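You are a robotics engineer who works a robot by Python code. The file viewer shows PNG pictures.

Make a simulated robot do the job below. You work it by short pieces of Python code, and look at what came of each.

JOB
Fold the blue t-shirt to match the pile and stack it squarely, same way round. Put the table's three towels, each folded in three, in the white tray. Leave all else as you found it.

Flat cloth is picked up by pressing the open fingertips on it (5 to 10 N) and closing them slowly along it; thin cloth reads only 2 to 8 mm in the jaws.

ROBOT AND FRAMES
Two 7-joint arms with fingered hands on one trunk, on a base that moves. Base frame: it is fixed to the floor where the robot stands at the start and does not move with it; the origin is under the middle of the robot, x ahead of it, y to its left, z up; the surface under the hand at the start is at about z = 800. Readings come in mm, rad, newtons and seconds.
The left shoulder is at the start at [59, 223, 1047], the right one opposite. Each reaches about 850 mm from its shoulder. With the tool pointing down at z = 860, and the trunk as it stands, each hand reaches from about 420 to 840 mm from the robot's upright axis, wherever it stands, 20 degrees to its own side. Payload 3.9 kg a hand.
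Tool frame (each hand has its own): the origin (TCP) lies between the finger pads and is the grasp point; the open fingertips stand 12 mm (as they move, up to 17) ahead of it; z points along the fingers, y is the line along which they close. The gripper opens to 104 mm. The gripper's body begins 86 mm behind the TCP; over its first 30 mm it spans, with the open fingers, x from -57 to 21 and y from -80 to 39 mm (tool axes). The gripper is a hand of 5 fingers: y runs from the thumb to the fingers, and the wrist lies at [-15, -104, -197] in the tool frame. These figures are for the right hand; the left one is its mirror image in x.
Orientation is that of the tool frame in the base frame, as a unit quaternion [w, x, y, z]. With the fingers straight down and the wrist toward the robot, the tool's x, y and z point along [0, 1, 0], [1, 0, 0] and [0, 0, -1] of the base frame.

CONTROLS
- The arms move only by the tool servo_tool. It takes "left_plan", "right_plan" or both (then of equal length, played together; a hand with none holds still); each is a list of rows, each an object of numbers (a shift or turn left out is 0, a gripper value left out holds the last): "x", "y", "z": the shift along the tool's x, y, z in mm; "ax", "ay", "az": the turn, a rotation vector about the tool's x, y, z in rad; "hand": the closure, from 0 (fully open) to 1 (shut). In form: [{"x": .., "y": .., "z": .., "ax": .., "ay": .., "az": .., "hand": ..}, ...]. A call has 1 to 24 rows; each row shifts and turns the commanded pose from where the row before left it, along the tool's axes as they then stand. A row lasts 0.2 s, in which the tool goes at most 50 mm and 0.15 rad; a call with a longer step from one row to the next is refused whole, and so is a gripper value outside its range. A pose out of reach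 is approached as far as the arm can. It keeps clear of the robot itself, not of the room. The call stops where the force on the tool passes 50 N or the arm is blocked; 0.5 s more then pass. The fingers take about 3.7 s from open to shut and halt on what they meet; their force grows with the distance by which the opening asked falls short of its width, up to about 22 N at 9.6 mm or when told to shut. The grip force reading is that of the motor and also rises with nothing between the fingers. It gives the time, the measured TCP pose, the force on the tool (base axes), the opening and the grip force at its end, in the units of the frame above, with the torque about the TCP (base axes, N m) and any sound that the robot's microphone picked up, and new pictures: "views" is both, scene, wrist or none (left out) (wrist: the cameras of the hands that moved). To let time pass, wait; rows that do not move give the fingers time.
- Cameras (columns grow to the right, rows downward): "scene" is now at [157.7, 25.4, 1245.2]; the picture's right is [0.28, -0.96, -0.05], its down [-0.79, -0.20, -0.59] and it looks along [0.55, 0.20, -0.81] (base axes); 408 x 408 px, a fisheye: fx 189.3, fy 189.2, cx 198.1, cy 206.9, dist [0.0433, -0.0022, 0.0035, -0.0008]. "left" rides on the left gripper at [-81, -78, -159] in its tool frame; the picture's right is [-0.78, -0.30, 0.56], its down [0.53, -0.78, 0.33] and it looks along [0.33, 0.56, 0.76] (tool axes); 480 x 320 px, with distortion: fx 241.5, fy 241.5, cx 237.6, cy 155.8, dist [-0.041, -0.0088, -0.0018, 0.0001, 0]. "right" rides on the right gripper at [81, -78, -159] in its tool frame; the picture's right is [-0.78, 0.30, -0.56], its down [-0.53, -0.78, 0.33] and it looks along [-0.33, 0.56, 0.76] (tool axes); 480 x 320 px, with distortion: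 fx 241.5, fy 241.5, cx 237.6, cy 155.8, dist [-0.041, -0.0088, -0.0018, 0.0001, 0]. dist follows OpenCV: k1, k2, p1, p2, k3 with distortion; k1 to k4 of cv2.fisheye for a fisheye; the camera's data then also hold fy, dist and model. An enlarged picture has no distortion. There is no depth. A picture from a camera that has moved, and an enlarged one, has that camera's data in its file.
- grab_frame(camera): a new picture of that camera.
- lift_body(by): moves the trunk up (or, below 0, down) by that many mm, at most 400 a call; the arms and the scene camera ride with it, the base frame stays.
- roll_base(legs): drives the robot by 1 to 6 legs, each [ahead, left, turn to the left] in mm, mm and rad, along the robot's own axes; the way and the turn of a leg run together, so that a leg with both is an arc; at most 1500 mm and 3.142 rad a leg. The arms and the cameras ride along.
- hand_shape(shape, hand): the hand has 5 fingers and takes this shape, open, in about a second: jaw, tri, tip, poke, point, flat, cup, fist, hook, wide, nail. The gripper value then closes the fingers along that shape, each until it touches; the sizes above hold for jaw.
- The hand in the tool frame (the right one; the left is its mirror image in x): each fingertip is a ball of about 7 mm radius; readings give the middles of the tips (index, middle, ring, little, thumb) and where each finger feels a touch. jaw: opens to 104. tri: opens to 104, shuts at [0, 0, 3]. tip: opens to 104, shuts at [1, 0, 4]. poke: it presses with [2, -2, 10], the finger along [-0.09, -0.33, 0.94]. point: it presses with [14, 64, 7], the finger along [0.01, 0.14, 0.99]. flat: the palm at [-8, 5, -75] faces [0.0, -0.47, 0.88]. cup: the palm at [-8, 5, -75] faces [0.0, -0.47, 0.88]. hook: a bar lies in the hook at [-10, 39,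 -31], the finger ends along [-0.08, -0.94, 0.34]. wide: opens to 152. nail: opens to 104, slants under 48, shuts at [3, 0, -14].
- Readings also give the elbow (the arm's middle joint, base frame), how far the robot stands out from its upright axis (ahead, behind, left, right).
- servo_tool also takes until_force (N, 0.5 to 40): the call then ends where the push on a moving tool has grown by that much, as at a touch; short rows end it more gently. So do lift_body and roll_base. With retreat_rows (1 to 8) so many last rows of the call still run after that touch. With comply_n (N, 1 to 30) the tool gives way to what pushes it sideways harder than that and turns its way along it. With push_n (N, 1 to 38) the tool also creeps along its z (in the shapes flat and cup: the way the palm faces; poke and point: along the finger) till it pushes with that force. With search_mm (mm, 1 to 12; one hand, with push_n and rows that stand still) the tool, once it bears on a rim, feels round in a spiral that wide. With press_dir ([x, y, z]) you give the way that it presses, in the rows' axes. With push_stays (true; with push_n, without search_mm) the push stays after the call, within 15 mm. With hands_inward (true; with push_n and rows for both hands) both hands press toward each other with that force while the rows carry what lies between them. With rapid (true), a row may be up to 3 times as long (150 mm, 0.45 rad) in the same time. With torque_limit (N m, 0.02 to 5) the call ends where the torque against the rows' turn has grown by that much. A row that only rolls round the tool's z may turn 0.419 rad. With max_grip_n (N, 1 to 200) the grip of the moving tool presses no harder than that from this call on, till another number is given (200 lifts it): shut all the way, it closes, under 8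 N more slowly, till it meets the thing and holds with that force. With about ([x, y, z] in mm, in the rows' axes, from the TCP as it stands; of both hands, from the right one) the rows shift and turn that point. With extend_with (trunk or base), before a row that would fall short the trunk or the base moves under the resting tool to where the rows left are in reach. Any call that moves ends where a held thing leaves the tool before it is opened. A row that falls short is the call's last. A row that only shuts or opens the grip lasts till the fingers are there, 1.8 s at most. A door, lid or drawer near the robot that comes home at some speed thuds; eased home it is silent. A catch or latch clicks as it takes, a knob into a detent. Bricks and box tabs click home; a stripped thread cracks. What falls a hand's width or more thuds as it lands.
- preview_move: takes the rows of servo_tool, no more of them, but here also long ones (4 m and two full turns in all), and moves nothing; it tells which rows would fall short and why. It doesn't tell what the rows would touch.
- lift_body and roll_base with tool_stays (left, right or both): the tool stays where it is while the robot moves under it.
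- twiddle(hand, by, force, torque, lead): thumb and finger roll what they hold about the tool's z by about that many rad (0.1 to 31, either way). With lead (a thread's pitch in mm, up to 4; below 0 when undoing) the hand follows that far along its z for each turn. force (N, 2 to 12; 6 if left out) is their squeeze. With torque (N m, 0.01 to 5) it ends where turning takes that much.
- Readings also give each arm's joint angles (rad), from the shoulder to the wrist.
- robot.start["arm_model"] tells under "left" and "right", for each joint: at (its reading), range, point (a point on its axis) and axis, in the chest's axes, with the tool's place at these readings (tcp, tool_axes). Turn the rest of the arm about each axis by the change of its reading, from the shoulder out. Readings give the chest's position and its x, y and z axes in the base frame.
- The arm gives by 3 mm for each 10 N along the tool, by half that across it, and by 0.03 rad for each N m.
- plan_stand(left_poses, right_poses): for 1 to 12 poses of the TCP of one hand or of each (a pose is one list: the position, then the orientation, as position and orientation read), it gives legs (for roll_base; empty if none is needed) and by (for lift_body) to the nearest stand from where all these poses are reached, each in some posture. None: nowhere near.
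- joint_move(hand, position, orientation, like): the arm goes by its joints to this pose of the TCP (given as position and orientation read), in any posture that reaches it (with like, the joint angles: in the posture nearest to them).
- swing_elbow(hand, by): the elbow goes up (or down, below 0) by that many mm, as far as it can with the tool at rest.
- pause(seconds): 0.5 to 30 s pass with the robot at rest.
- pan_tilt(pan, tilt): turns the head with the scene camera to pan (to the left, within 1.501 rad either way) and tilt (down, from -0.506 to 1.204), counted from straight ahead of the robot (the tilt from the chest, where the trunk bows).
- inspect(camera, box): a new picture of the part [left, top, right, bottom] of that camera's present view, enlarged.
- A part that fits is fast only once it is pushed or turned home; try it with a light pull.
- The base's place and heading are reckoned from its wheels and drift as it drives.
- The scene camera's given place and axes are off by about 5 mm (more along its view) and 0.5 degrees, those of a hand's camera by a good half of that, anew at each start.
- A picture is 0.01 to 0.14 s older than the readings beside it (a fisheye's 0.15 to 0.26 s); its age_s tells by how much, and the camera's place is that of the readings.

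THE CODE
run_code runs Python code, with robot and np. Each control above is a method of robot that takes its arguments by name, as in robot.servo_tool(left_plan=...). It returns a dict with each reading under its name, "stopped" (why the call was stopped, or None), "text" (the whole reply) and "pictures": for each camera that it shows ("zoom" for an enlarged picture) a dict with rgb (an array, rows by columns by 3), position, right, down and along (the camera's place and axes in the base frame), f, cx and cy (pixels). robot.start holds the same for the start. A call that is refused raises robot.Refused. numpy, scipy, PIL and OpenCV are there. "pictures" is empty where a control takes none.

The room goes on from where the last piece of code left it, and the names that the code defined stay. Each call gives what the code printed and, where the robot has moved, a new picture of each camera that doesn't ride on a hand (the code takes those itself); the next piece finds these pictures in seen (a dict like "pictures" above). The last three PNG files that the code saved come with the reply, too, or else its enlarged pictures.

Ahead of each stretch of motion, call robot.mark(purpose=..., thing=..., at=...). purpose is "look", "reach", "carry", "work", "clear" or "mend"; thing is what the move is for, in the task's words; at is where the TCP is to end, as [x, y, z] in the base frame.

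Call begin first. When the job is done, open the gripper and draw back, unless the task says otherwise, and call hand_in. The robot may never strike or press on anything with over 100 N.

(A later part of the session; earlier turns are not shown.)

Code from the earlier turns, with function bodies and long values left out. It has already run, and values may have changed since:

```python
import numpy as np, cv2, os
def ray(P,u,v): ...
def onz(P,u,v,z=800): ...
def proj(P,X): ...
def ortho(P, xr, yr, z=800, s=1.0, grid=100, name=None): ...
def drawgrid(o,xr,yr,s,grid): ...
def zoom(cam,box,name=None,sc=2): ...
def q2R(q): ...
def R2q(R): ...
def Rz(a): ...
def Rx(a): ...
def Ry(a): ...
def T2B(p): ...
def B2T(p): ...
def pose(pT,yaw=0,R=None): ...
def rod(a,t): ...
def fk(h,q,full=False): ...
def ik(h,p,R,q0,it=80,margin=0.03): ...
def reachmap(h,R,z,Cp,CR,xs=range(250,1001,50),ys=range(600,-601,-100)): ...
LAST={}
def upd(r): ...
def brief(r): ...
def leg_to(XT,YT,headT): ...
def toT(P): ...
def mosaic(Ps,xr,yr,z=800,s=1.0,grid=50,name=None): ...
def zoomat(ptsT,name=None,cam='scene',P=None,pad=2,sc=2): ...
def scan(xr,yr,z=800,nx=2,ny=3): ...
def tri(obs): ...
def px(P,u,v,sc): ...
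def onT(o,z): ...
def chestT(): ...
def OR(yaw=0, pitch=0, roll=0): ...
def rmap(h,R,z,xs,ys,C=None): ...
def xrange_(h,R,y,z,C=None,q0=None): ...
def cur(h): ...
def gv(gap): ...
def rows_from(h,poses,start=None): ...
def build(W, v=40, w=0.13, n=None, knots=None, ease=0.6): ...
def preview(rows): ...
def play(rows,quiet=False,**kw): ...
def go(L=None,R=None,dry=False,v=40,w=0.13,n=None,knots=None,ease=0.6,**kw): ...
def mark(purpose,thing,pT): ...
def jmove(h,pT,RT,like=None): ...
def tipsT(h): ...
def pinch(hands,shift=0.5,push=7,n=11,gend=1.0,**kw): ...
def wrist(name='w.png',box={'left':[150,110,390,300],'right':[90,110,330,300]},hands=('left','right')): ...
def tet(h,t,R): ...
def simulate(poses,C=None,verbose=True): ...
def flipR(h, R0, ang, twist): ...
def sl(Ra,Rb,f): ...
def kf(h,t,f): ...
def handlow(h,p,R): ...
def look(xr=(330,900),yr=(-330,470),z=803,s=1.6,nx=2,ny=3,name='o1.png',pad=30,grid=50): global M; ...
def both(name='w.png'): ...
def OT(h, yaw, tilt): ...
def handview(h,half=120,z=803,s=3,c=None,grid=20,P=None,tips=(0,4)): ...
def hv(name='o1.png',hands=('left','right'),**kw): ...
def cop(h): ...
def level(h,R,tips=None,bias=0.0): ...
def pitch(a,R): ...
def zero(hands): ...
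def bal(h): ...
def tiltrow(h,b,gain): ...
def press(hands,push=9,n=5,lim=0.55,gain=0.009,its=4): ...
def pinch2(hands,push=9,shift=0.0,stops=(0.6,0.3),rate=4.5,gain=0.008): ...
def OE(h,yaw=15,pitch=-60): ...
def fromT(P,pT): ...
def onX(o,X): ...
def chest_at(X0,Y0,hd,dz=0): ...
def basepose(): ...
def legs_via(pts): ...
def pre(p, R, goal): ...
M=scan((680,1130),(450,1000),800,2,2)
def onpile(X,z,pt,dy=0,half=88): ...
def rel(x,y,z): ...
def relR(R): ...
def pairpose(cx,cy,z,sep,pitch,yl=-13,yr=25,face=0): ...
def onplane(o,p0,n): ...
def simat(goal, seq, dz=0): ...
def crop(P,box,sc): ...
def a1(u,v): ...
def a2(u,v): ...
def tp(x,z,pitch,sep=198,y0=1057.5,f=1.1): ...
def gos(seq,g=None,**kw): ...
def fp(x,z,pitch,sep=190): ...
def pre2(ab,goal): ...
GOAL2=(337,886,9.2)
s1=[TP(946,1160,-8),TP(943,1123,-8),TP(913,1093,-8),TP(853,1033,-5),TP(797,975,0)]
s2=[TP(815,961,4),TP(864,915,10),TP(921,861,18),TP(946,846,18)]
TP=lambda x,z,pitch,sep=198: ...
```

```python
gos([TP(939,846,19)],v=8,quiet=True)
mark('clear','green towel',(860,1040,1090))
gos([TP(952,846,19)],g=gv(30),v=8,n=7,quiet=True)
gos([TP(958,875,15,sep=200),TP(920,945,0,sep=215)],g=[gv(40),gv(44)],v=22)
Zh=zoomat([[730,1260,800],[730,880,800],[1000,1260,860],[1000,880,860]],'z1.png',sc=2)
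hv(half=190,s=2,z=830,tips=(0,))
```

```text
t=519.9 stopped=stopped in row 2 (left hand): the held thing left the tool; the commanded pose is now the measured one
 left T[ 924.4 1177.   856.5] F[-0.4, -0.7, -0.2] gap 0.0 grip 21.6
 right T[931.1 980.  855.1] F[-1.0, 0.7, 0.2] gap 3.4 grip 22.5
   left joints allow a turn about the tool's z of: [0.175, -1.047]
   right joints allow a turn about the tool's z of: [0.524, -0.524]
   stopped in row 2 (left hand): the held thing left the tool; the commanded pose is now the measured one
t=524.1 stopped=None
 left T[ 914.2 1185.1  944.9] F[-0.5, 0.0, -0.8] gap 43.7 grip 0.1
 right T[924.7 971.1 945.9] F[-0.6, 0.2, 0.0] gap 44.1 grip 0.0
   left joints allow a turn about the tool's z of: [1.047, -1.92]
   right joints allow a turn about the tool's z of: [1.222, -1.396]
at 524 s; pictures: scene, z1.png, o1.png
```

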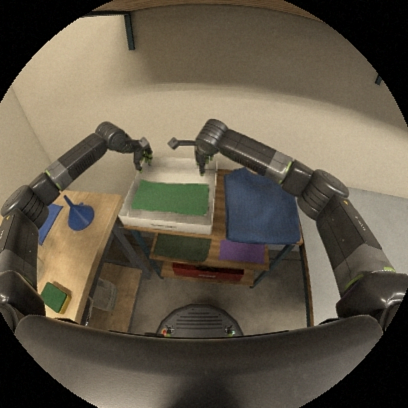

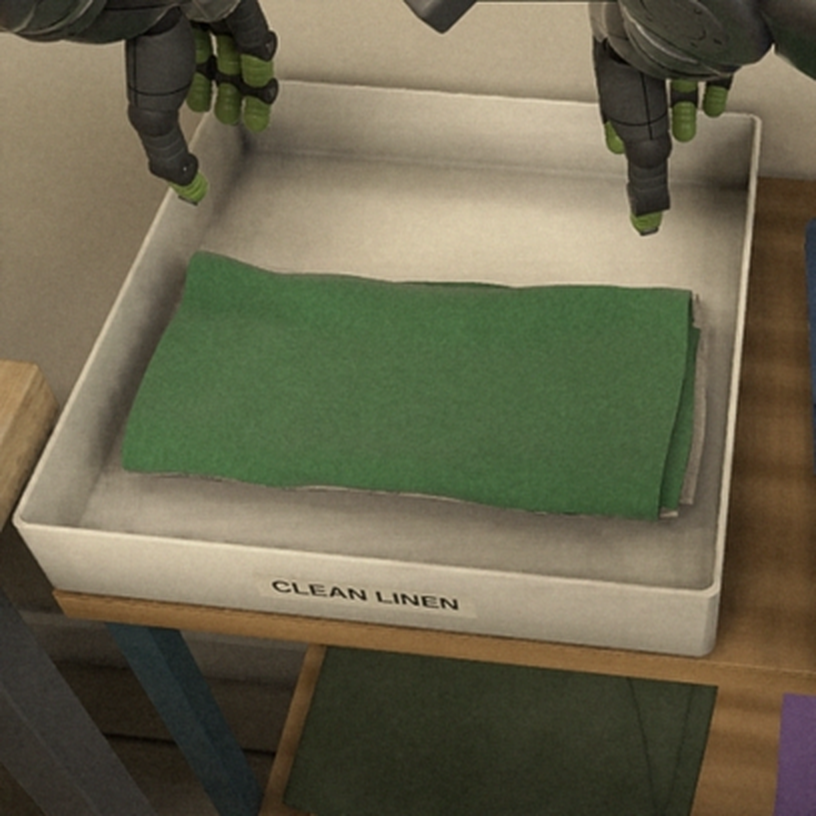

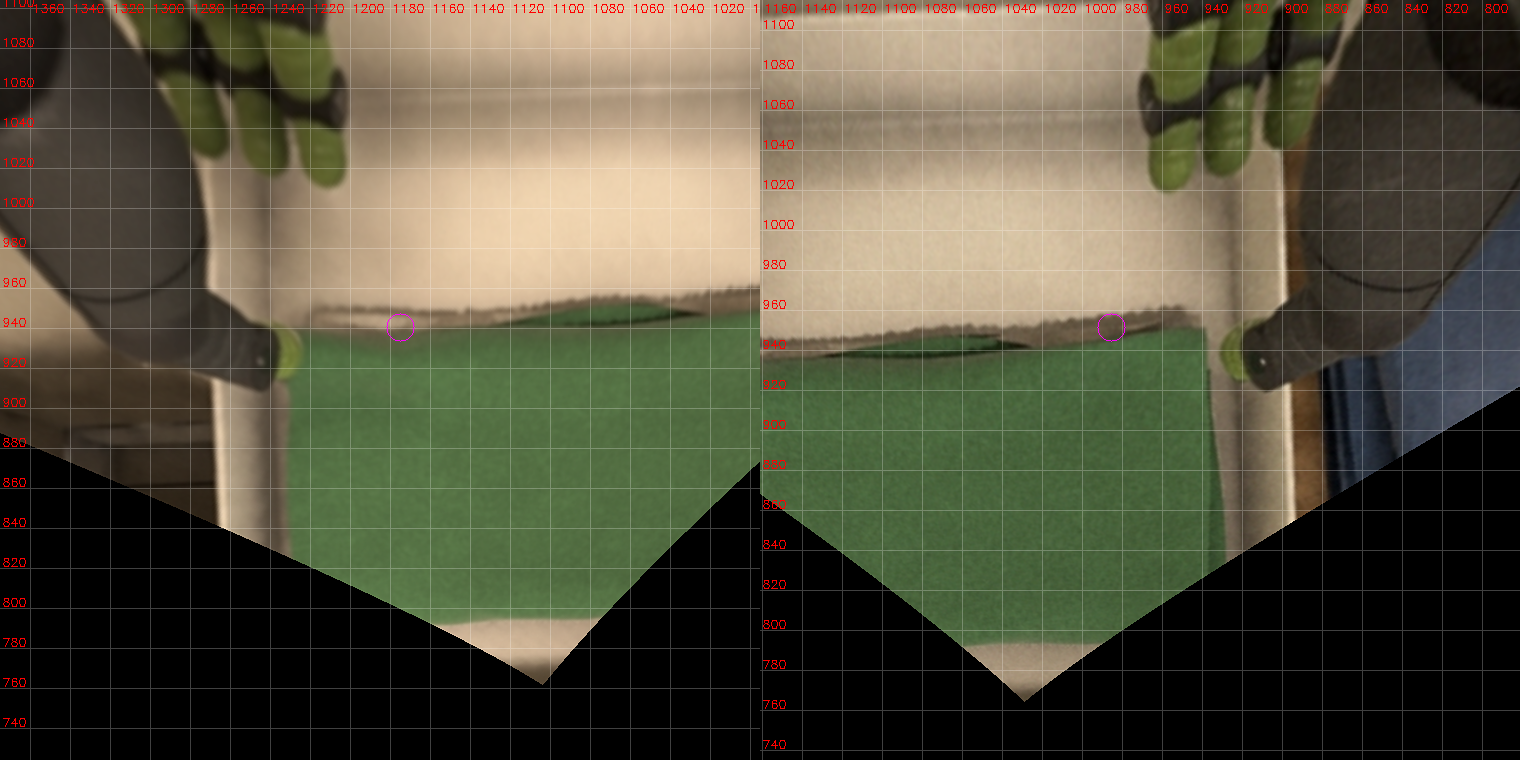

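```python
mark('reach','yellow towel',(880,-400,850))
go(L=[(rel(520,150,1090),relR(OR(-35,-10)),gv(42))],R=[(rel(540,-110,1090),relR(OR(-5,-10)),gv(42))],v=35,quiet=True)
print('elbow L',B2T(LAST['left_elbow']),'R',B2T(LAST['right_elbow']))
r=brief(robot.roll_base(legs=legs_via([(-20,870,5),(-10,250,5),(175,-180,6)])))
print(basepose())
look(xr=(330,1130),yr=(-690,-100),z=803,s=1.4,nx=3,ny=2)
Zy=zoomat([[820,-290,800],[820,-660,800],[1110,-290,850],[1110,-660,850]],'z1.png',sc=2.4)
both()
```

```text
elbow L [ 483.88175507 1374.76668825 1186.        ] R [ 679.17109268  550.78909473 1172.        ]
t=534.1 stopped=None
 left T[ 679.1   32.2 1090.4] F[-0.4, -0.4, -0.4] gap 42.9 grip 0.0
 right T[ 733.3 -222.2 1091.5] F[-0.6, 0.1, -0.2] gap 43.7 grip 0.0
(array([ 186.10420252, -184.7458411 ,    0.        ]), np.float64(0.1253058190126748))
at 534 s; pictures: scene, o1.png, z1.png, w.png
```

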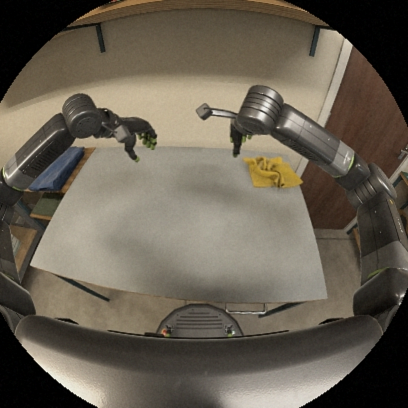

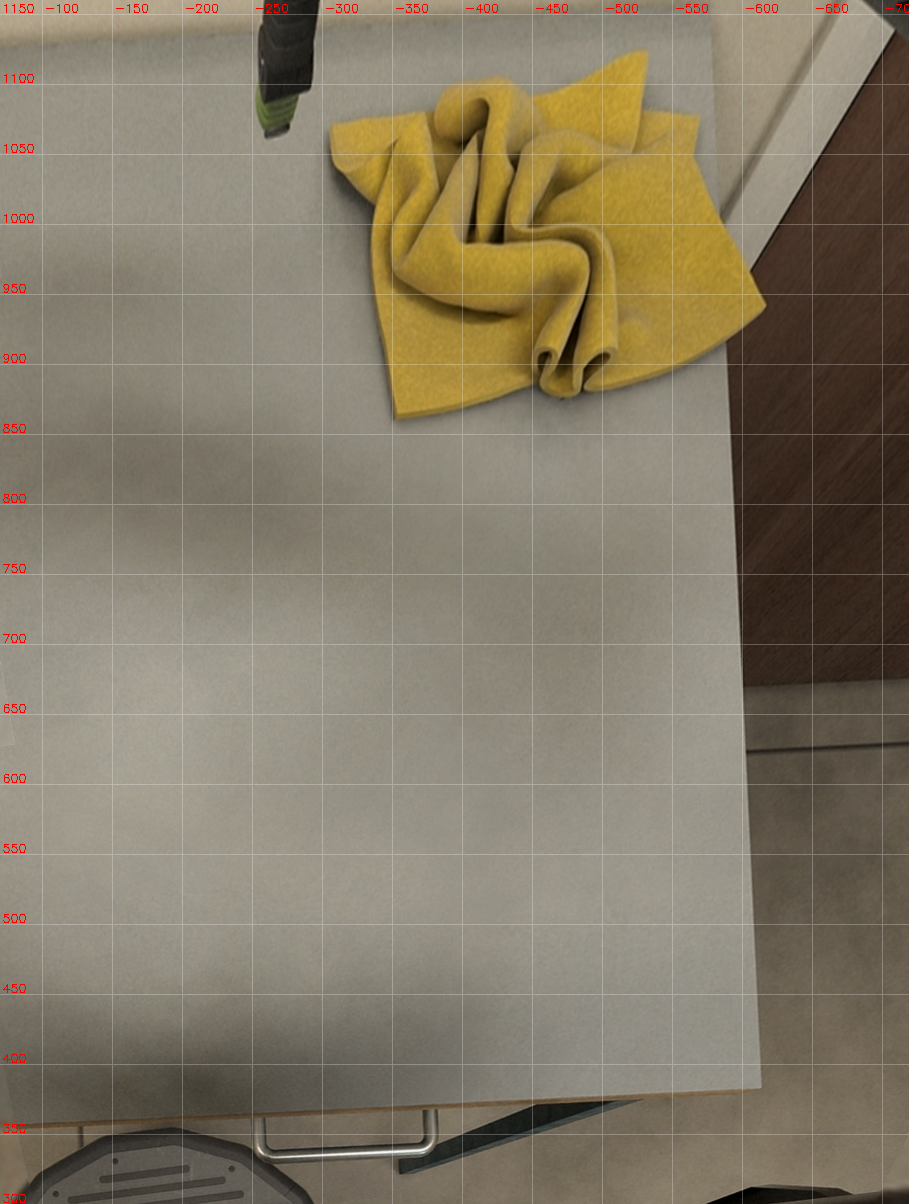

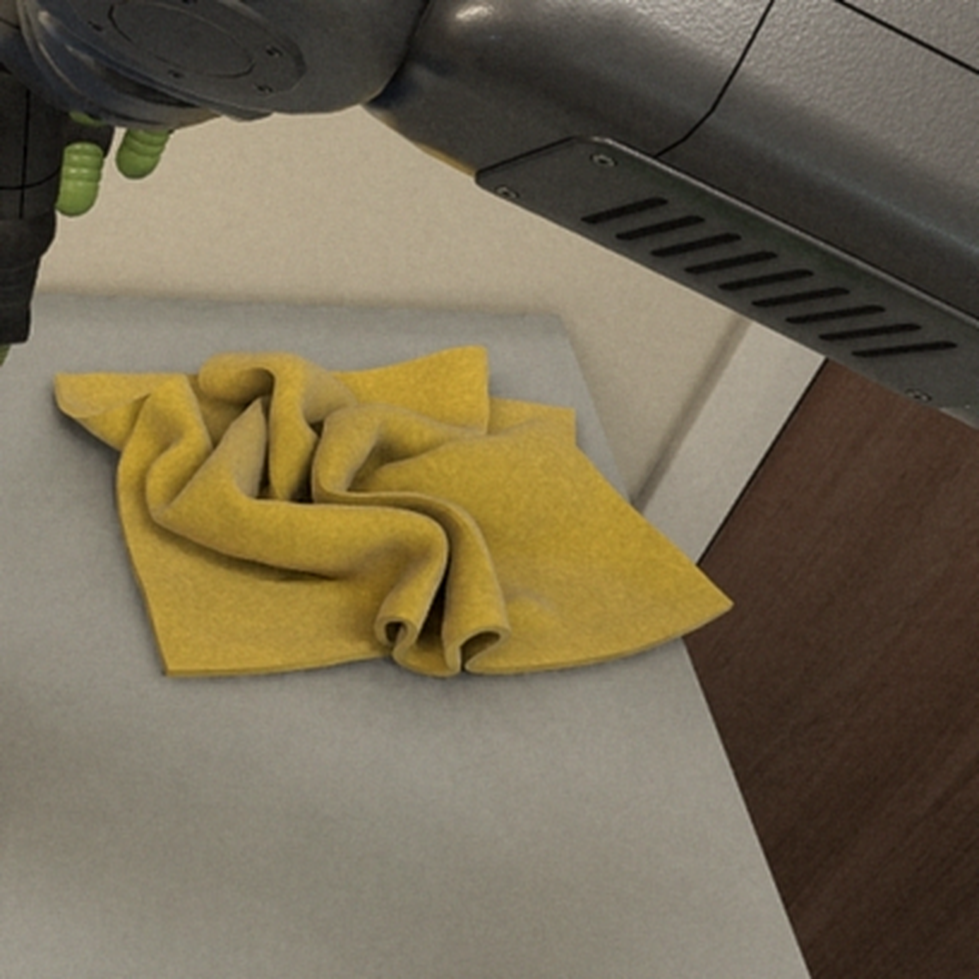

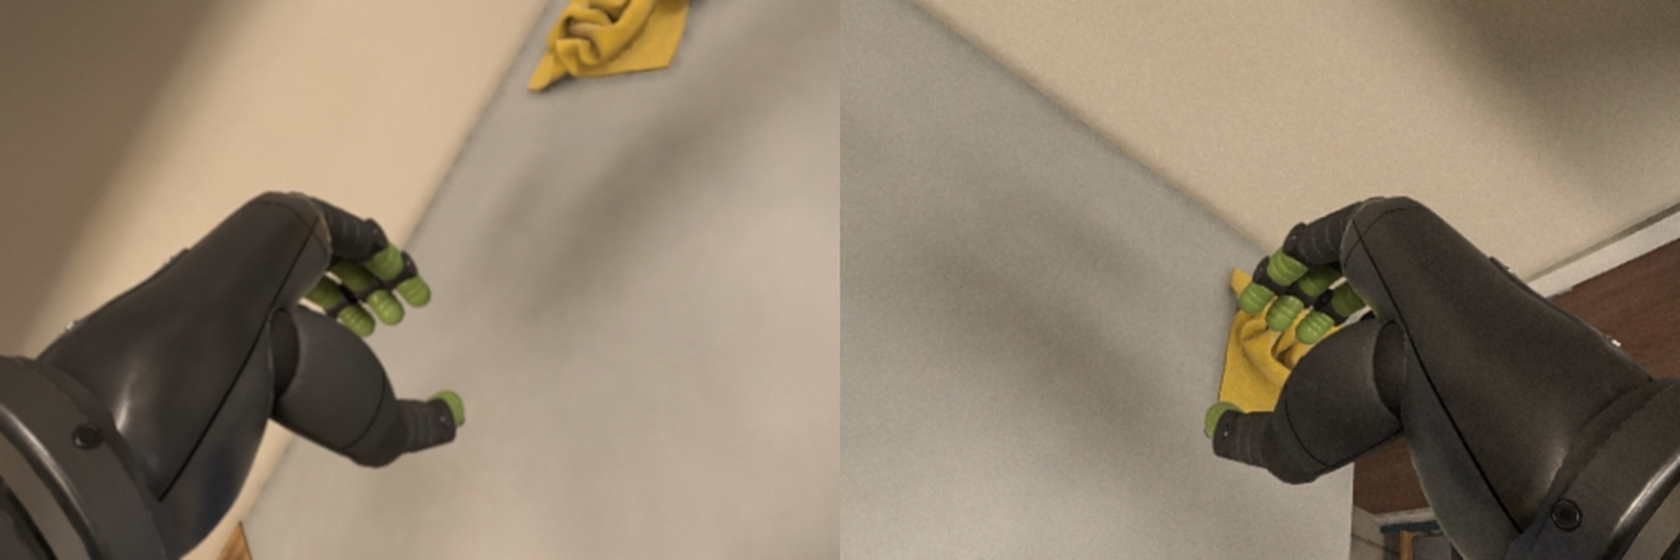

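```python
RN=level('right',OR(-45));pN=np.array([897.5,-384,850.])
Rw=[(np.array([860,-350,940.]),OR(-33,-5),gv(42)),(pN,RN,gv(42))]
rows,poses,g=build({'right':Rw+[(pN-[0,0,38],RN,None),(pN+[10,-10,-38],RN,None)]});t_=preview(rows);print(t_);simulate(poses)
if 'every row' in t_:
    mark('reach','yellow towel',pN)
    go(R=Rw,v=35)
    zero(['right'])
    hv(hands=('right',),half=110,s=4,z=804,tips=(0,1,2,4))
```

```text
every row is in reach
right fingertips at the last pose, as now bent (base frame): [[998.0, -209.0, 808.0], [988.0, -223.0, 808.0], [980.0, -238.0, 812.0], [973.0, -252.0, 824.0], [946.0, -182.0, 808.0]]
right max err 0.2 0.000 min elbow z 1087 min wrist z 1007 end elbow [ 538. -397. 1094.] end wrist [ 820. -329. 1007.] q [ 1.22  0.15 -1.25  0.33  0.54 -1.06  1.35]
t=536.7 stopped=None
 left T[ 680.3   30.4 1090.2] F[-0.3, -0.2, -0.4] gap 42.9 grip 0.0
 right T[ 898.4 -385.   849.6] F[-1.0, 0.1, 0.3] gap 43.7 grip 0.0
   right joints allow a turn about the tool's z of: [0.175, -1.571]
at 537 s; pictures: scene, o1.png
```

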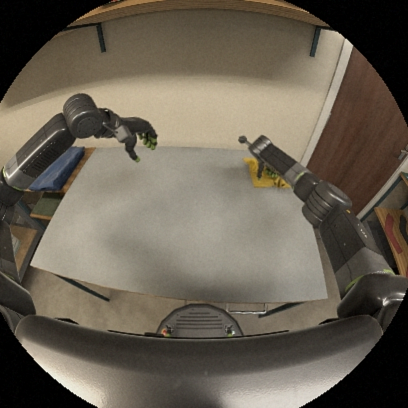

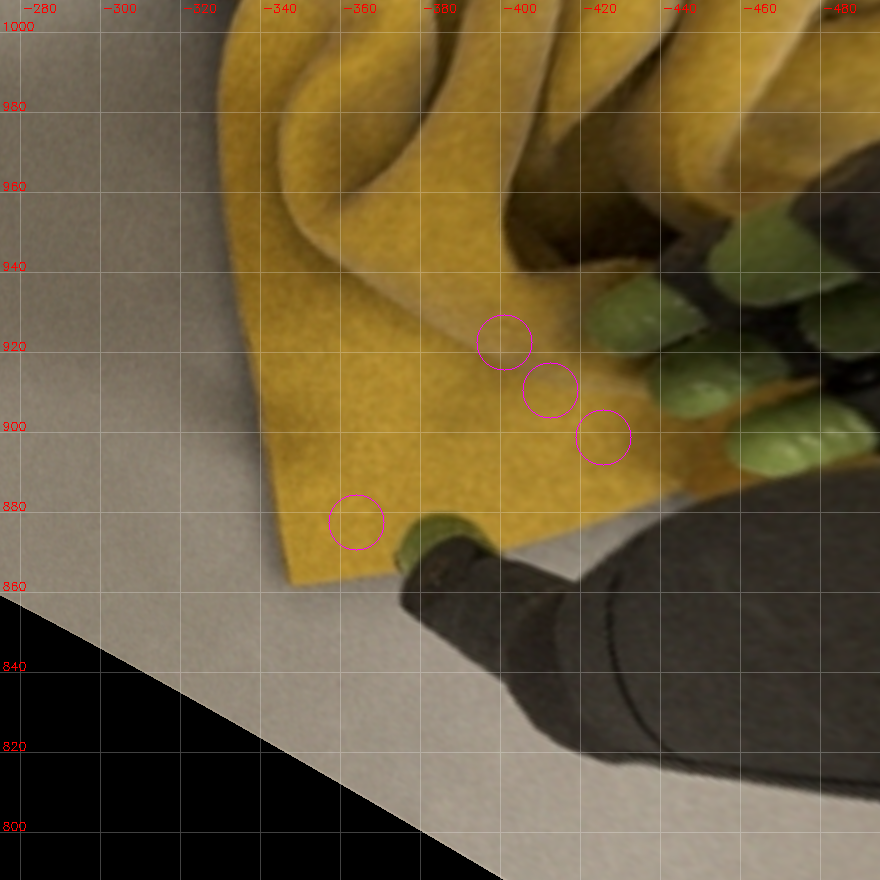

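```python
RN=level('right',OR(-53));pN=np.array([887.5,-378.5,822.])
Rw=[(pN+[0,0,12],RN,gv(37)),(pN,RN,gv(37))]
rows,poses,g=build({'right':Rw+[(pN-[0,0,10],RN,None),(pN+[5,-7,-10],RN,None)]});t_=preview(rows);print(t_)
if 'every row' in t_:
    go(R=Rw,v=12)
    zero(['right'])
    hv(hands=('right',),half=90,s=4.5,z=806,tips=(0,1,2,4))
```

```text
every row is in reach
right fingertips at the last pose, as now bent (base frame): [[978.0, -207.0, 808.0], [967.0, -219.0, 808.0], [957.0, -233.0, 812.0], [948.0, -245.0, 824.0], [931.0, -173.0, 808.0]]
t=537.8 stopped=None
 left T[ 680.1   30.2 1090.4] F[-0.6, 0.1, -0.3] gap 42.9 grip 0.1
 right T[ 887.6 -378.6  822. ] F[-0.4, 0.1, 0.4] gap 37.2 grip 0.1
   right joints allow a turn about the tool's z of: [0.0, -1.745]
at 538 s; pictures: scene, o1.png
```

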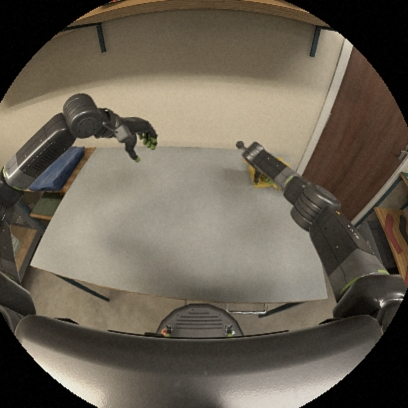

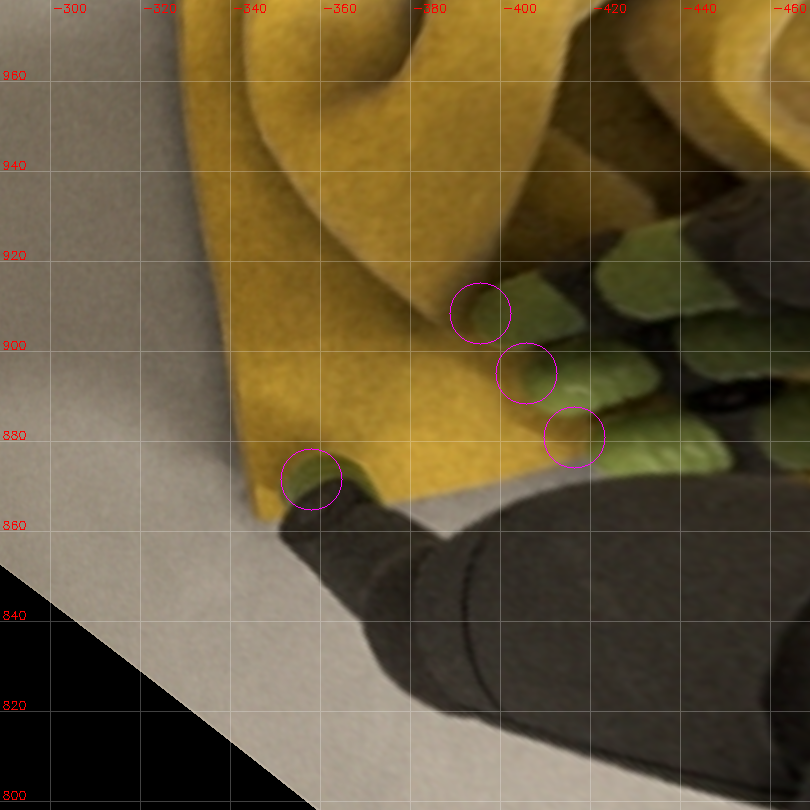

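```python
mark('mend','yellow towel',(882,-372,821))
go(R=[(np.array([890,-381,842.]),RN,gv(33)),(np.array([879,-369,838.]),RN,gv(25)),(np.array([882,-372,820.5]),RN,gv(25))],v=10)
zero(['right'])
hv(hands=('right',),half=90,s=4.5,z=806,tips=(0,1,2,4))
```

```text
t=540.1 stopped=None
 left T[ 680.2   30.4 1090.3] F[-0.7, 0.2, -0.1] gap 42.9 grip 0.0
 right T[ 882.6 -372.5  820.2] F[-0.8, 0.5, -0.1] gap 25.1 grip 0.0
   right joints allow a turn about the tool's z of: [0.175, -1.745]
at 540 s; pictures: scene, o1.png
```

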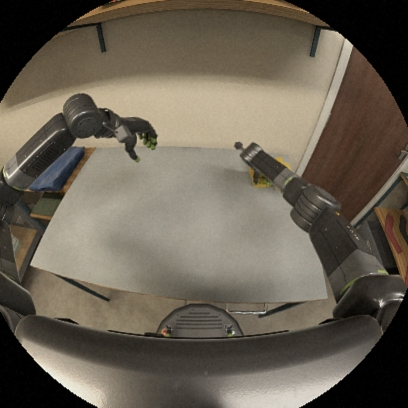

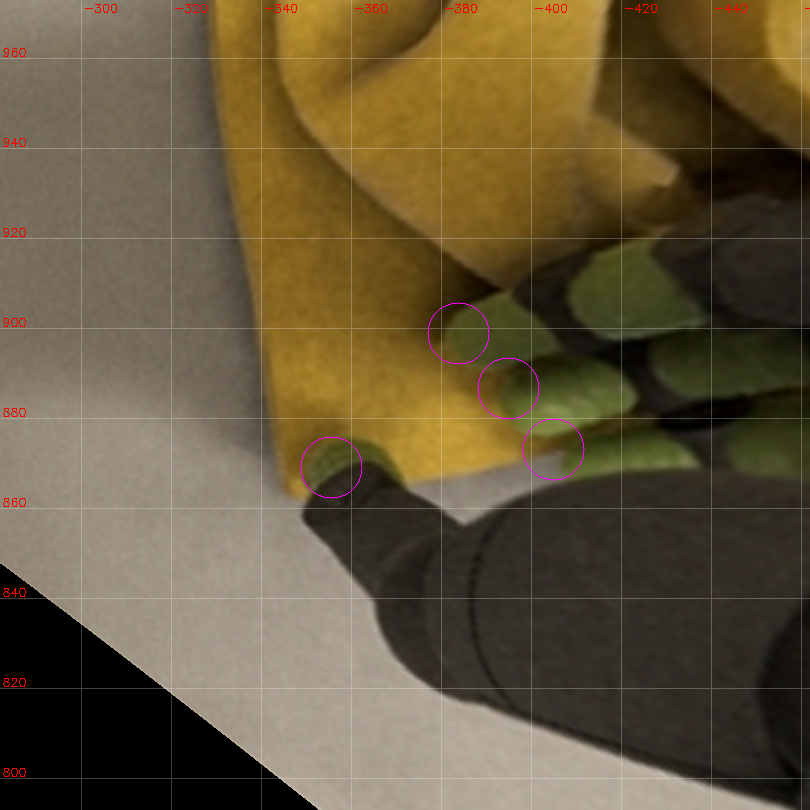

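```python
mark('work','yellow towel',(885,-375,813))
go(R=[(np.array([885,-373.5,817.]),RN,None)],v=10,quiet=True)
press(['right'],push=8.5)
r=pinch2(['right'],push=8.5,stops=(0.5,),shift=0.3);brief(r)
zoom('right',[190,120,330,260],'z1.png',sc=2);both()
```

```text
balance {'right': [-0.62, 8.6]} {'right': 813.8}
balance {'right': [-0.18, 7.0]} {'right': 813.6}
  {'right': (15.6, 9.8, [0.57, 8.4])} None
  {'right': (8.0, 22.1, [0.36, 9.4])} None
t=546.3 stopped=None
 left T[ 679.8   31.2 1090.3] F[-0.5, 0.1, 0.0] gap 42.9 grip 0.2
 right T[ 890.3 -377.8  812.5] F[-1.7, 0.7, 9.3] gap 8.0 grip 22.1
   right joints allow a turn about the tool's z of: [0.0, -1.571]
at 546 s; pictures: scene, z1.png, w.png
```

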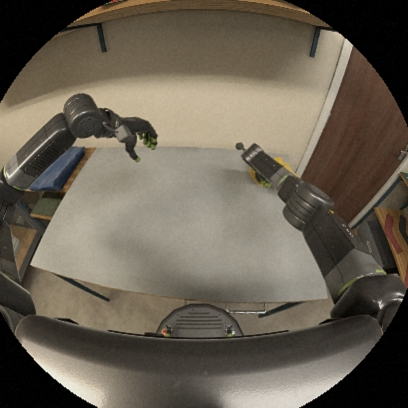

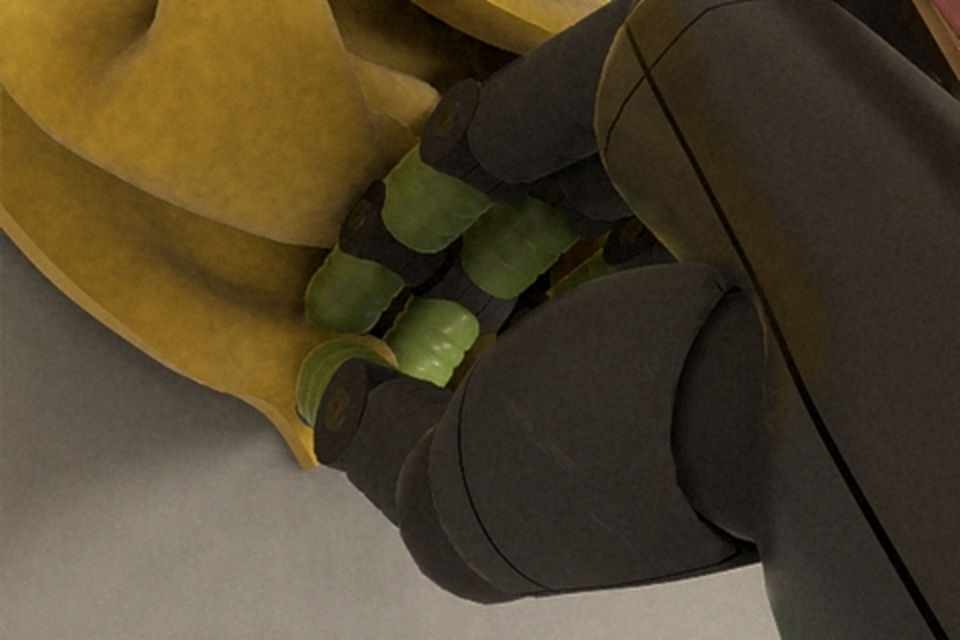

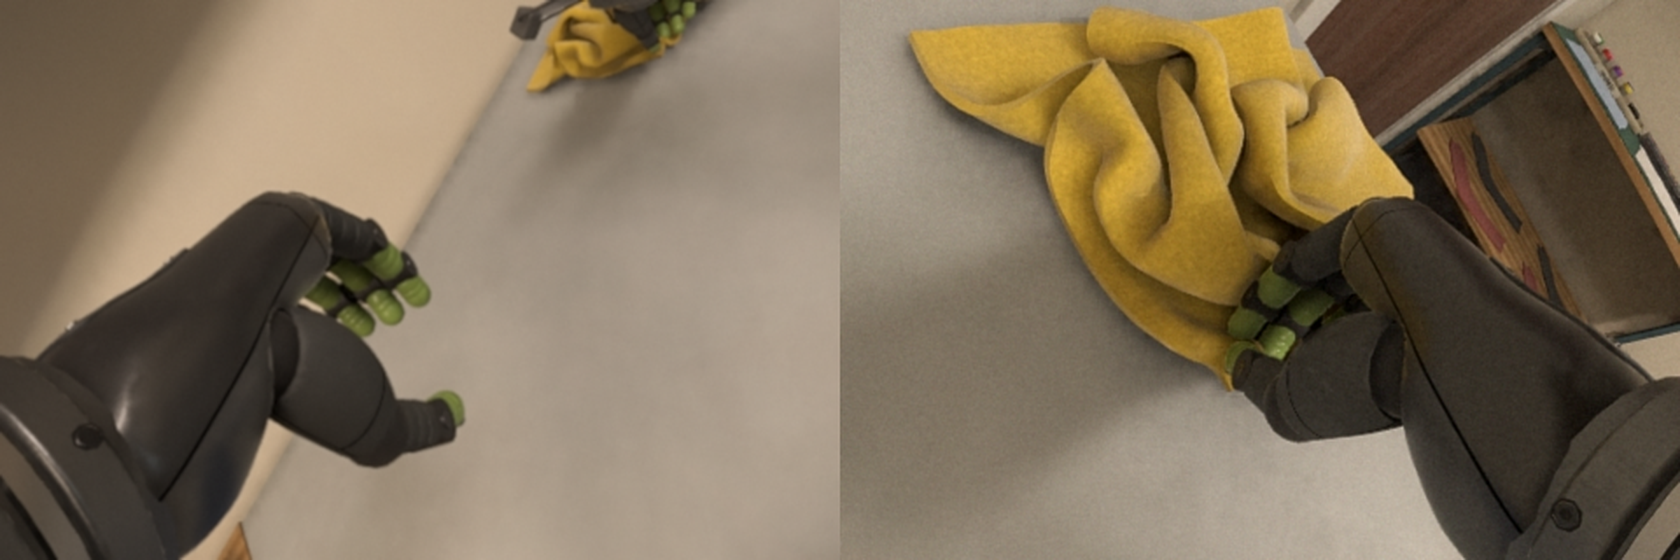

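```python
Rw=[(np.array([872,-372,832.]),OR(-50),None),(np.array([700,-335,850.]),OR(-28),None),(np.array([530,-310,850.]),OR(-10),None)]
rows,poses,g=build({'right':Rw},22,0.13);t_=preview(rows);print(t_)
if 'every row' in t_:
    mark('work','yellow towel',Rw[-1][0])
    go(R=Rw,v=22)
    look(xr=(470,1100),yr=(-620,-100),z=803,s=1.7,nx=2,ny=2)
    both()
```

```text
every row is in reach
right fingertips at the last pose, as now bent (base frame): [[595.0, -188.0, 842.0], [592.0, -205.0, 842.0], [590.0, -222.0, 845.0], [592.0, -236.0, 857.0], [579.0, -192.0, 845.0]]
t=551.4 stopped=None
 left T[ 680.    29.9 1090.4] F[-0.6, -0.7, -0.2] gap 42.9 grip 0.1
 right T[ 529.2 -309.9  845.1] F[-0.1, 0.2, -0.4] gap 4.6 grip 21.8
   right joints allow a turn about the tool's z of: [1.047, -5.061]
at 551 s; pictures: scene, o1.png, w.png
```

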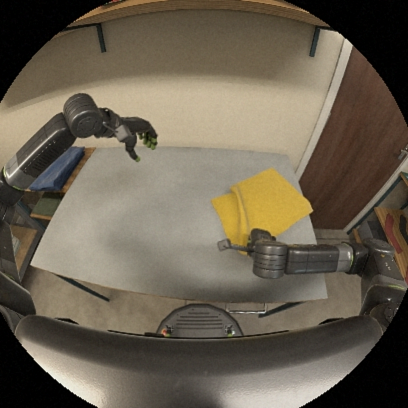

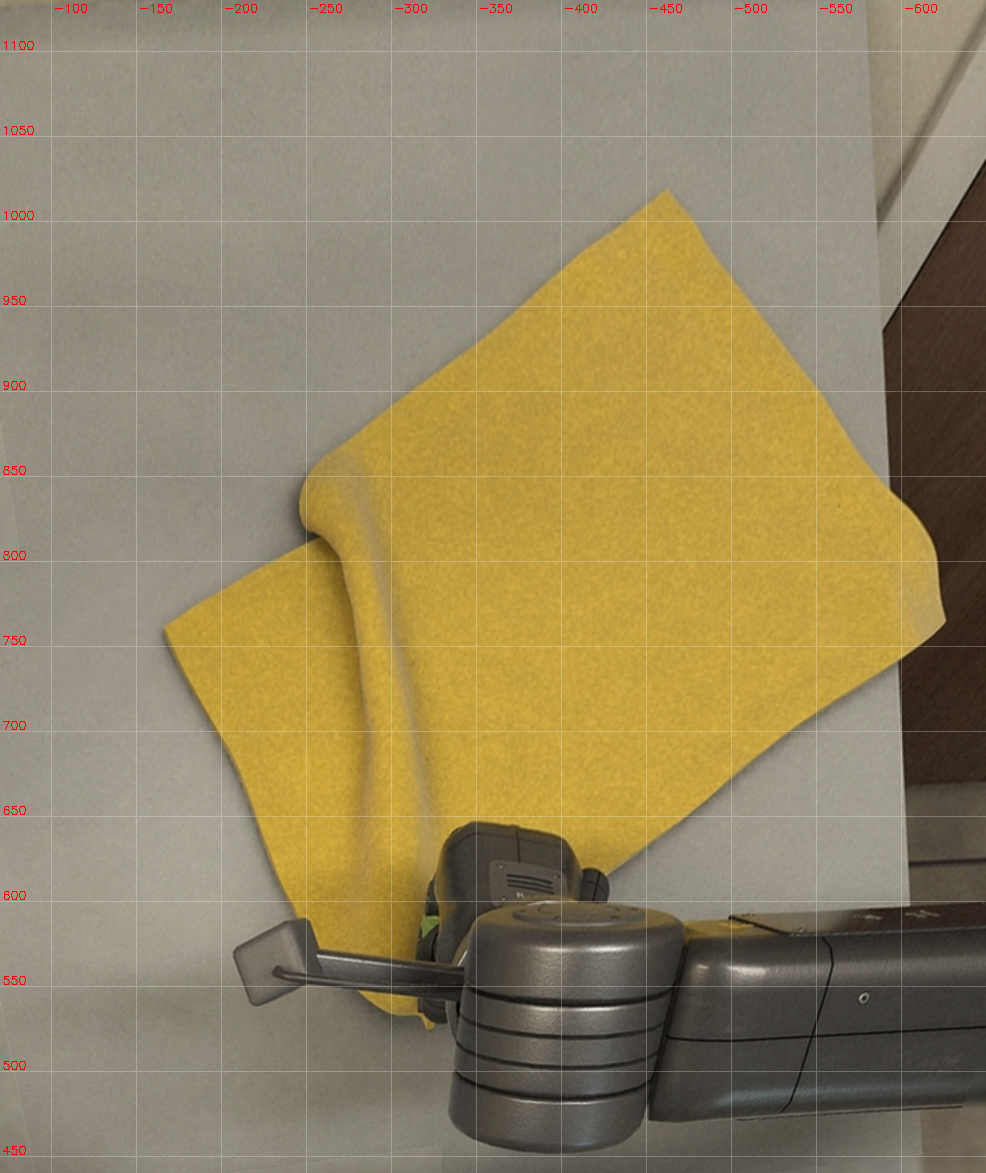

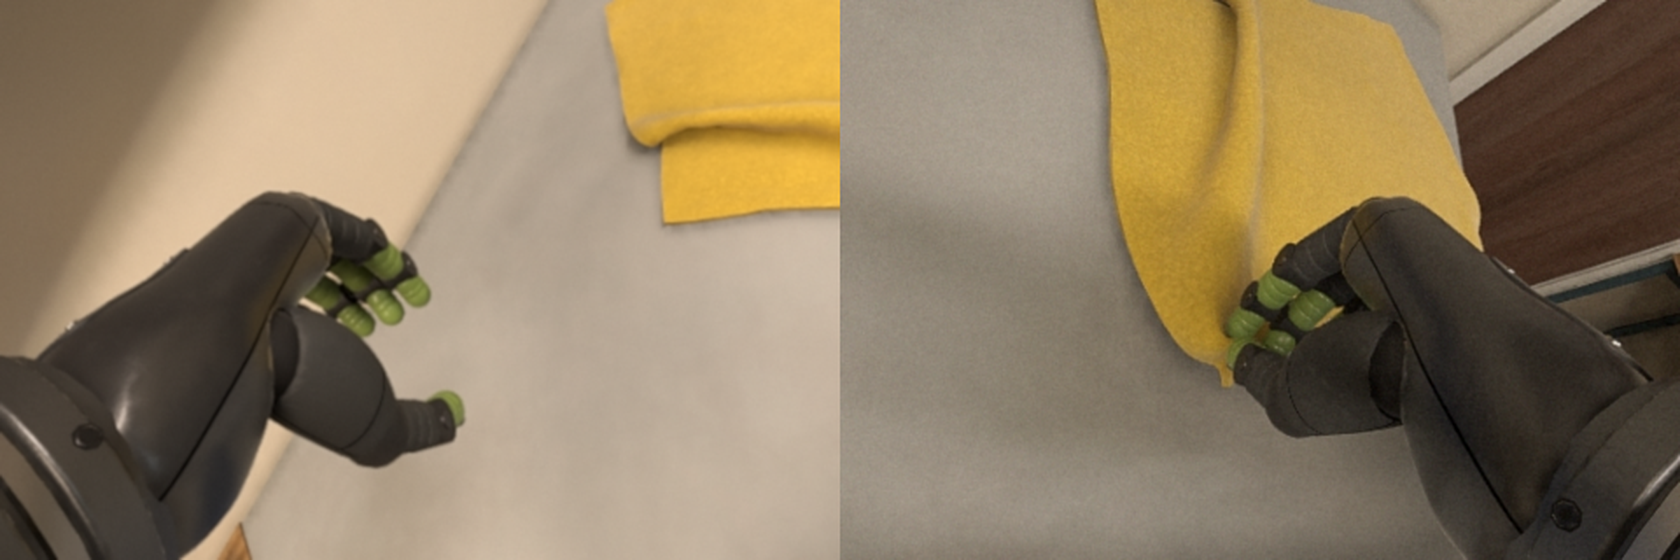

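```python
RF=level('left',OR(-78));pF=np.array([757,-216,845.])
Lw=[(np.array([735,-160,935.]),OR(-62,-4),gv(42)),(pF,RF,gv(42))]
rows,poses,g=build({'left':Lw+[(pF-[0,0,33],RF,None),(pF+[3,-13,-33],RF,None)]});t_=preview(rows);print(t_);simulate(poses)
if 'every row' in t_:
    mark('reach','yellow towel',pF)
    go(L=Lw,v=35)
    zero(['left'])
    hv(hands=('left',),half=110,s=4,z=804,tips=(0,1,2,4))
```

```text
every row is in reach
left fingertips at the last pose, as now bent (base frame): [[798.0, -95.0, 807.0], [813.0, -87.0, 807.0], [828.0, -82.0, 811.0], [842.0, -77.0, 823.0], [779.0, -40.0, 808.0]]
left max err 0.8 0.002 min elbow z 1088 min wrist z 1009 end elbow [ 473.  -48. 1104.] end wrist [ 751. -122. 1009.] q [ 1.22 -0.31 -1.22  0.13  1.73 -1.02 -1.32]
t=554.7 stopped=None
 left T[ 757.4 -215.7  843.6] F[-0.4, -0.2, -0.1] gap 42.9 grip 0.0
 right T[ 529.7 -310.7  844.8] F[-0.3, 0.2, -0.3] gap 4.6 grip 22.3
   left joints allow a turn about the tool's z of: [0.0, -2.094]
at 555 s; pictures: scene, o1.png
```

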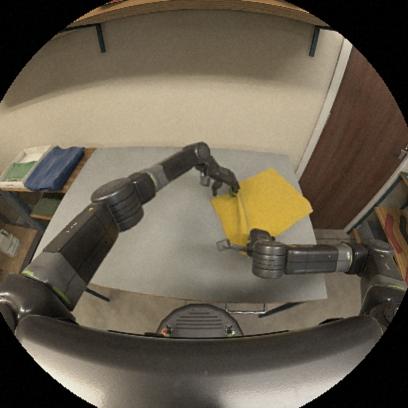

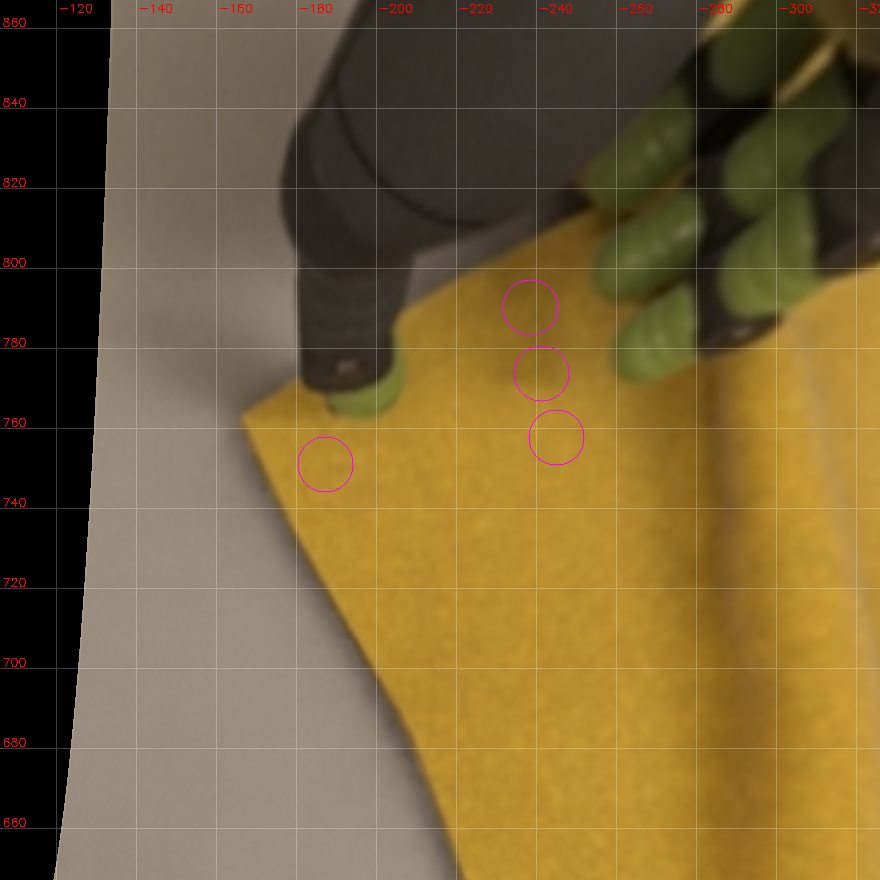

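```python
go(L=[(np.array([755.,-215.5,820.]),RF,None)],v=15,quiet=True)
mark('work','yellow towel',(757,-222,813))
press(['left'],push=8.5)
r=pinch2(['left'],push=8,stops=(0.5,),shift=0.22);brief(r)
both()
```

```text
balance {'left': [-0.59, 9.9]} {'left': 814.3}
balance {'left': [0.22, 8.3]} {'left': 814.1}
  {'left': (19.8, 0.0, [0.3, 11.7])} None
  {'left': (5.3, 22.1, [0.86, 9.0])} None
t=562.4 stopped=None
 left T[ 757.8 -224.3  813.2] F[1.3, 1.1, 8.9] gap 5.3 grip 22.1
 right T[ 529.7 -310.7  845. ] F[-0.5, 0.0, -0.3] gap 4.6 grip 21.7
   left joints allow a turn about the tool's z of: [0.0, -0.349]
at 563 s; pictures: scene, w.png
```

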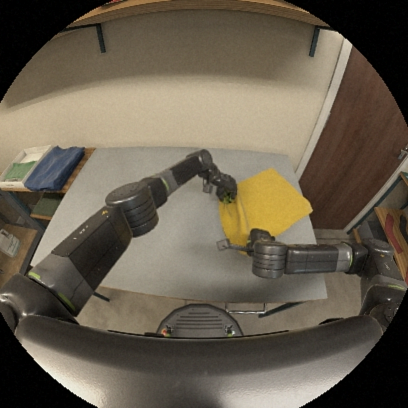

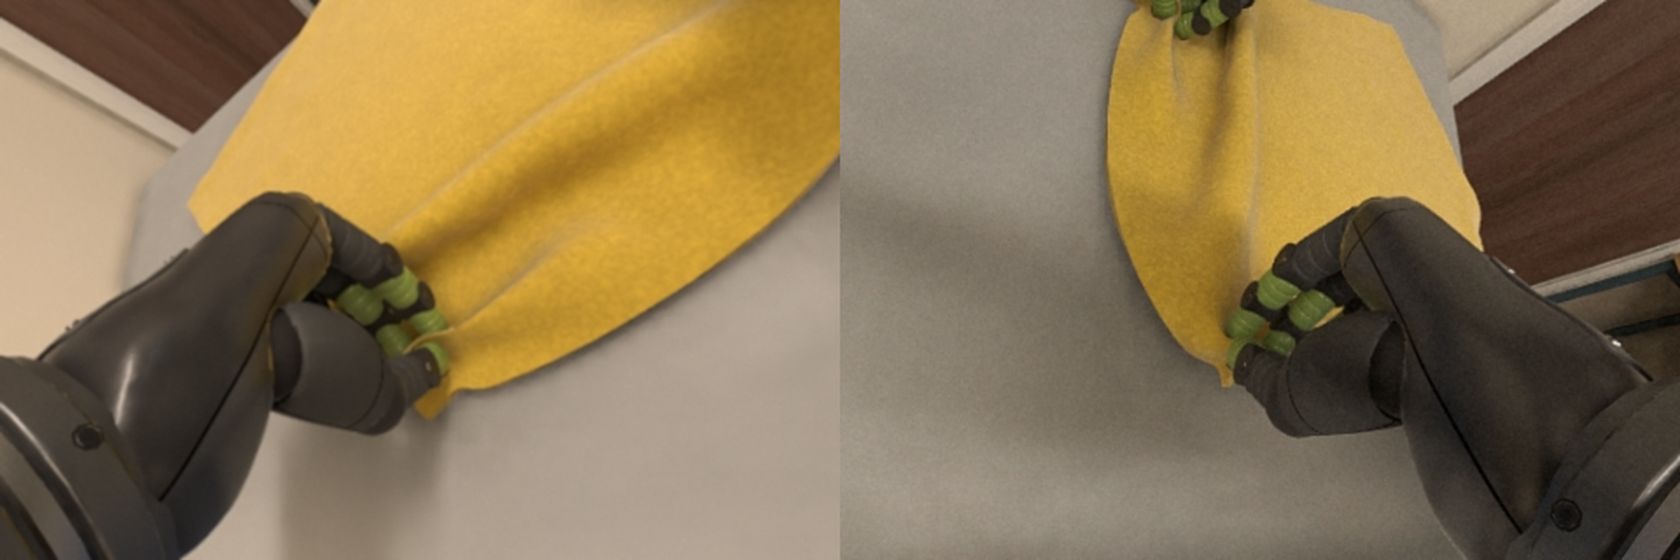

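```python
def yp(x,z,pitch,sep=238): return pairpose(x,-170+(x-480)*np.tan(np.radians(5)),z,sep,pitch,-18,35,face=5)
a0=((np.array([752,-218,860.]),OR(-77)),(np.array([533,-312,875.]),OR(-10)))
seq=[a0,pairpose(650,-255,1000,238,-8,-14,50,face=-52),pairpose(700,-215,1160,238,-20,-16,42,face=-25),yp(790,1275,-30),yp(865,1280,-33)]
rows,poses,g=build({'left':[(s[0][0],s[0][1],None) for s in seq],'right':[(s[1][0],s[1][1],None) for s in seq]},28,0.13)
t_=preview(rows);print(t_);simulate(poses)
print([round(float(np.linalg.norm(a[0]-b[0]))) for a,b in zip(poses['left'],poses['right'])])
if 'every row' in t_:
    mark('work','yellow towel',(865,-136,1280))
    gos(seq,v=28)
    c=(cur('left')[0]+cur('right')[0])/2
    Zh=zoomat([c+[0,200,30],c+[0,-200,30],c+[0,200,-470],c+[0,-200,-470]],'z1.png',sc=2)
    both()
```

```text
right hand would fall short: row 6, 7, 8, 9, 10 (row 6: joint 4 at its end (1 is at the shoulder); short by 12.0 mm and 0.017 rad; another posture of the arm reaches the last pose; with extend_with the robot looks for a place from which the rows are in reach)
left fingertips at the last pose, as now bent (base frame): [[848.0, 150.0, 1275.0], [846.0, 168.0, 1279.0], [842.0, 184.0, 1283.0], [837.0, 197.0, 1297.0], [834.0, 156.0, 1271.0]]
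right fingertips at the last pose, as now bent (base frame): [[912.0, -53.0, 1280.0], [922.0, -70.0, 1284.0], [931.0, -82.0, 1291.0], [936.0, -92.0, 1307.0], [907.0, -67.0, 1280.0]]
left max err 0.1 0.000 min elbow z 1096 min wrist z 1021 end elbow [ 443.  194. 1294.] end wrist [ 664.   12. 1394.] q [ 1.87  0.46 -1.42  1.3   0.98 -0.93  0.6 ]
right max err 12.2 0.026 min elbow z 1041 min wrist z 1049 end elbow [ 538. -523. 1233.] end wrist [ 710. -342. 1404.] q [ 1.64  0.53 -0.98  1.31  1.01 -1.1   0.03]
[244, 242, 239, 238, 237, 236, 237, 237, 238, 238, 236, 235, 235, 236, 238, 240, 240, 239, 238, 237, 237, 238, 239, 239, 239, 238, 238]
at 563 s; pictures: scene
```

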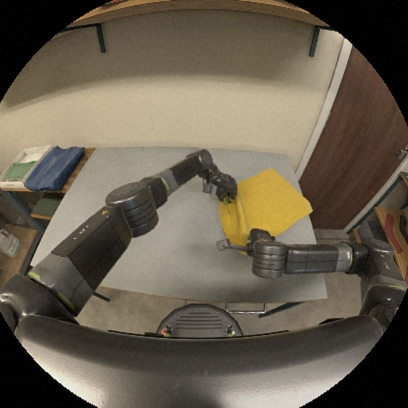

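```python
a0=((np.array([755,-220,860.]),OR(-76)),(np.array([545,-335,875.]),OR(-8)))
seq=[a0,pairpose(690,-275,1000,238,-6,-14,50,face=-42),pairpose(735,-230,1160,238,-18,-16,42,face=-20),yp(795,1275,-30),yp(865,1280,-33)]
rows,poses,g=build({'left':[(s[0][0],s[0][1],None) for s in seq],'right':[(s[1][0],s[1][1],None) for s in seq]},28,0.13)
t_=preview(rows);print(t_);simulate(poses)
print([round(float(np.linalg.norm(a[0]-b[0]))) for a,b in zip(poses['left'],poses['right'])])
if 'every row' in t_:
    mark('work','yellow towel',(865,-136,1280))
    gos(seq,v=28)
    c=(cur('left')[0]+cur('right')[0])/2
    Zh=zoomat([c+[0,200,30],c+[0,-200,30],c+[0,200,-470],c+[0,-200,-470]],'z1.png',sc=2)
    both()
```

```text
every row is in reach
left fingertips at the last pose, as now bent (base frame): [[849.0, 150.0, 1275.0], [847.0, 168.0, 1279.0], [842.0, 184.0, 1282.0], [837.0, 198.0, 1296.0], [834.0, 156.0, 1271.0]]
right fingertips at the last pose, as now bent (base frame): [[912.0, -53.0, 1281.0], [922.0, -70.0, 1285.0], [931.0, -83.0, 1291.0], [936.0, -93.0, 1307.0], [907.0, -67.0, 1280.0]]
left max err 0.0 0.000 min elbow z 1097 min wrist z 1022 end elbow [ 440.  195. 1302.] end wrist [ 664.   12. 1394.] q [ 1.9   0.46 -1.47  1.3   1.   -0.91  0.62]
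right max err 0.2 0.000 min elbow z 1047 min wrist z 1049 end elbow [ 535. -527. 1239.] end wrist [ 710. -342. 1404.] q [ 1.67  0.54 -1.03  1.31  1.04 -1.07  0.05]
[244, 242, 240, 238, 237, 237, 238, 239, 238, 237, 236, 235, 235, 236, 238, 239, 239, 238, 238, 237, 237, 238, 239, 239, 238, 238]
t=570.5 stopped=None
 left T[ 853.9  -18.4 1275.6] F[-0.7, 0.1, -0.5] gap 0.0 grip 22.0
 right T[ 875.7 -254.2 1280.1] F[-0.5, -0.1, -0.6] gap 2.3 grip 22.2
   left joints allow a turn about the tool's z of: [1.222, -1.745]
   right joints allow a turn about the tool's z of: [2.269, -1.047]
at 574 s; pictures: scene, z1.png, w.png
```

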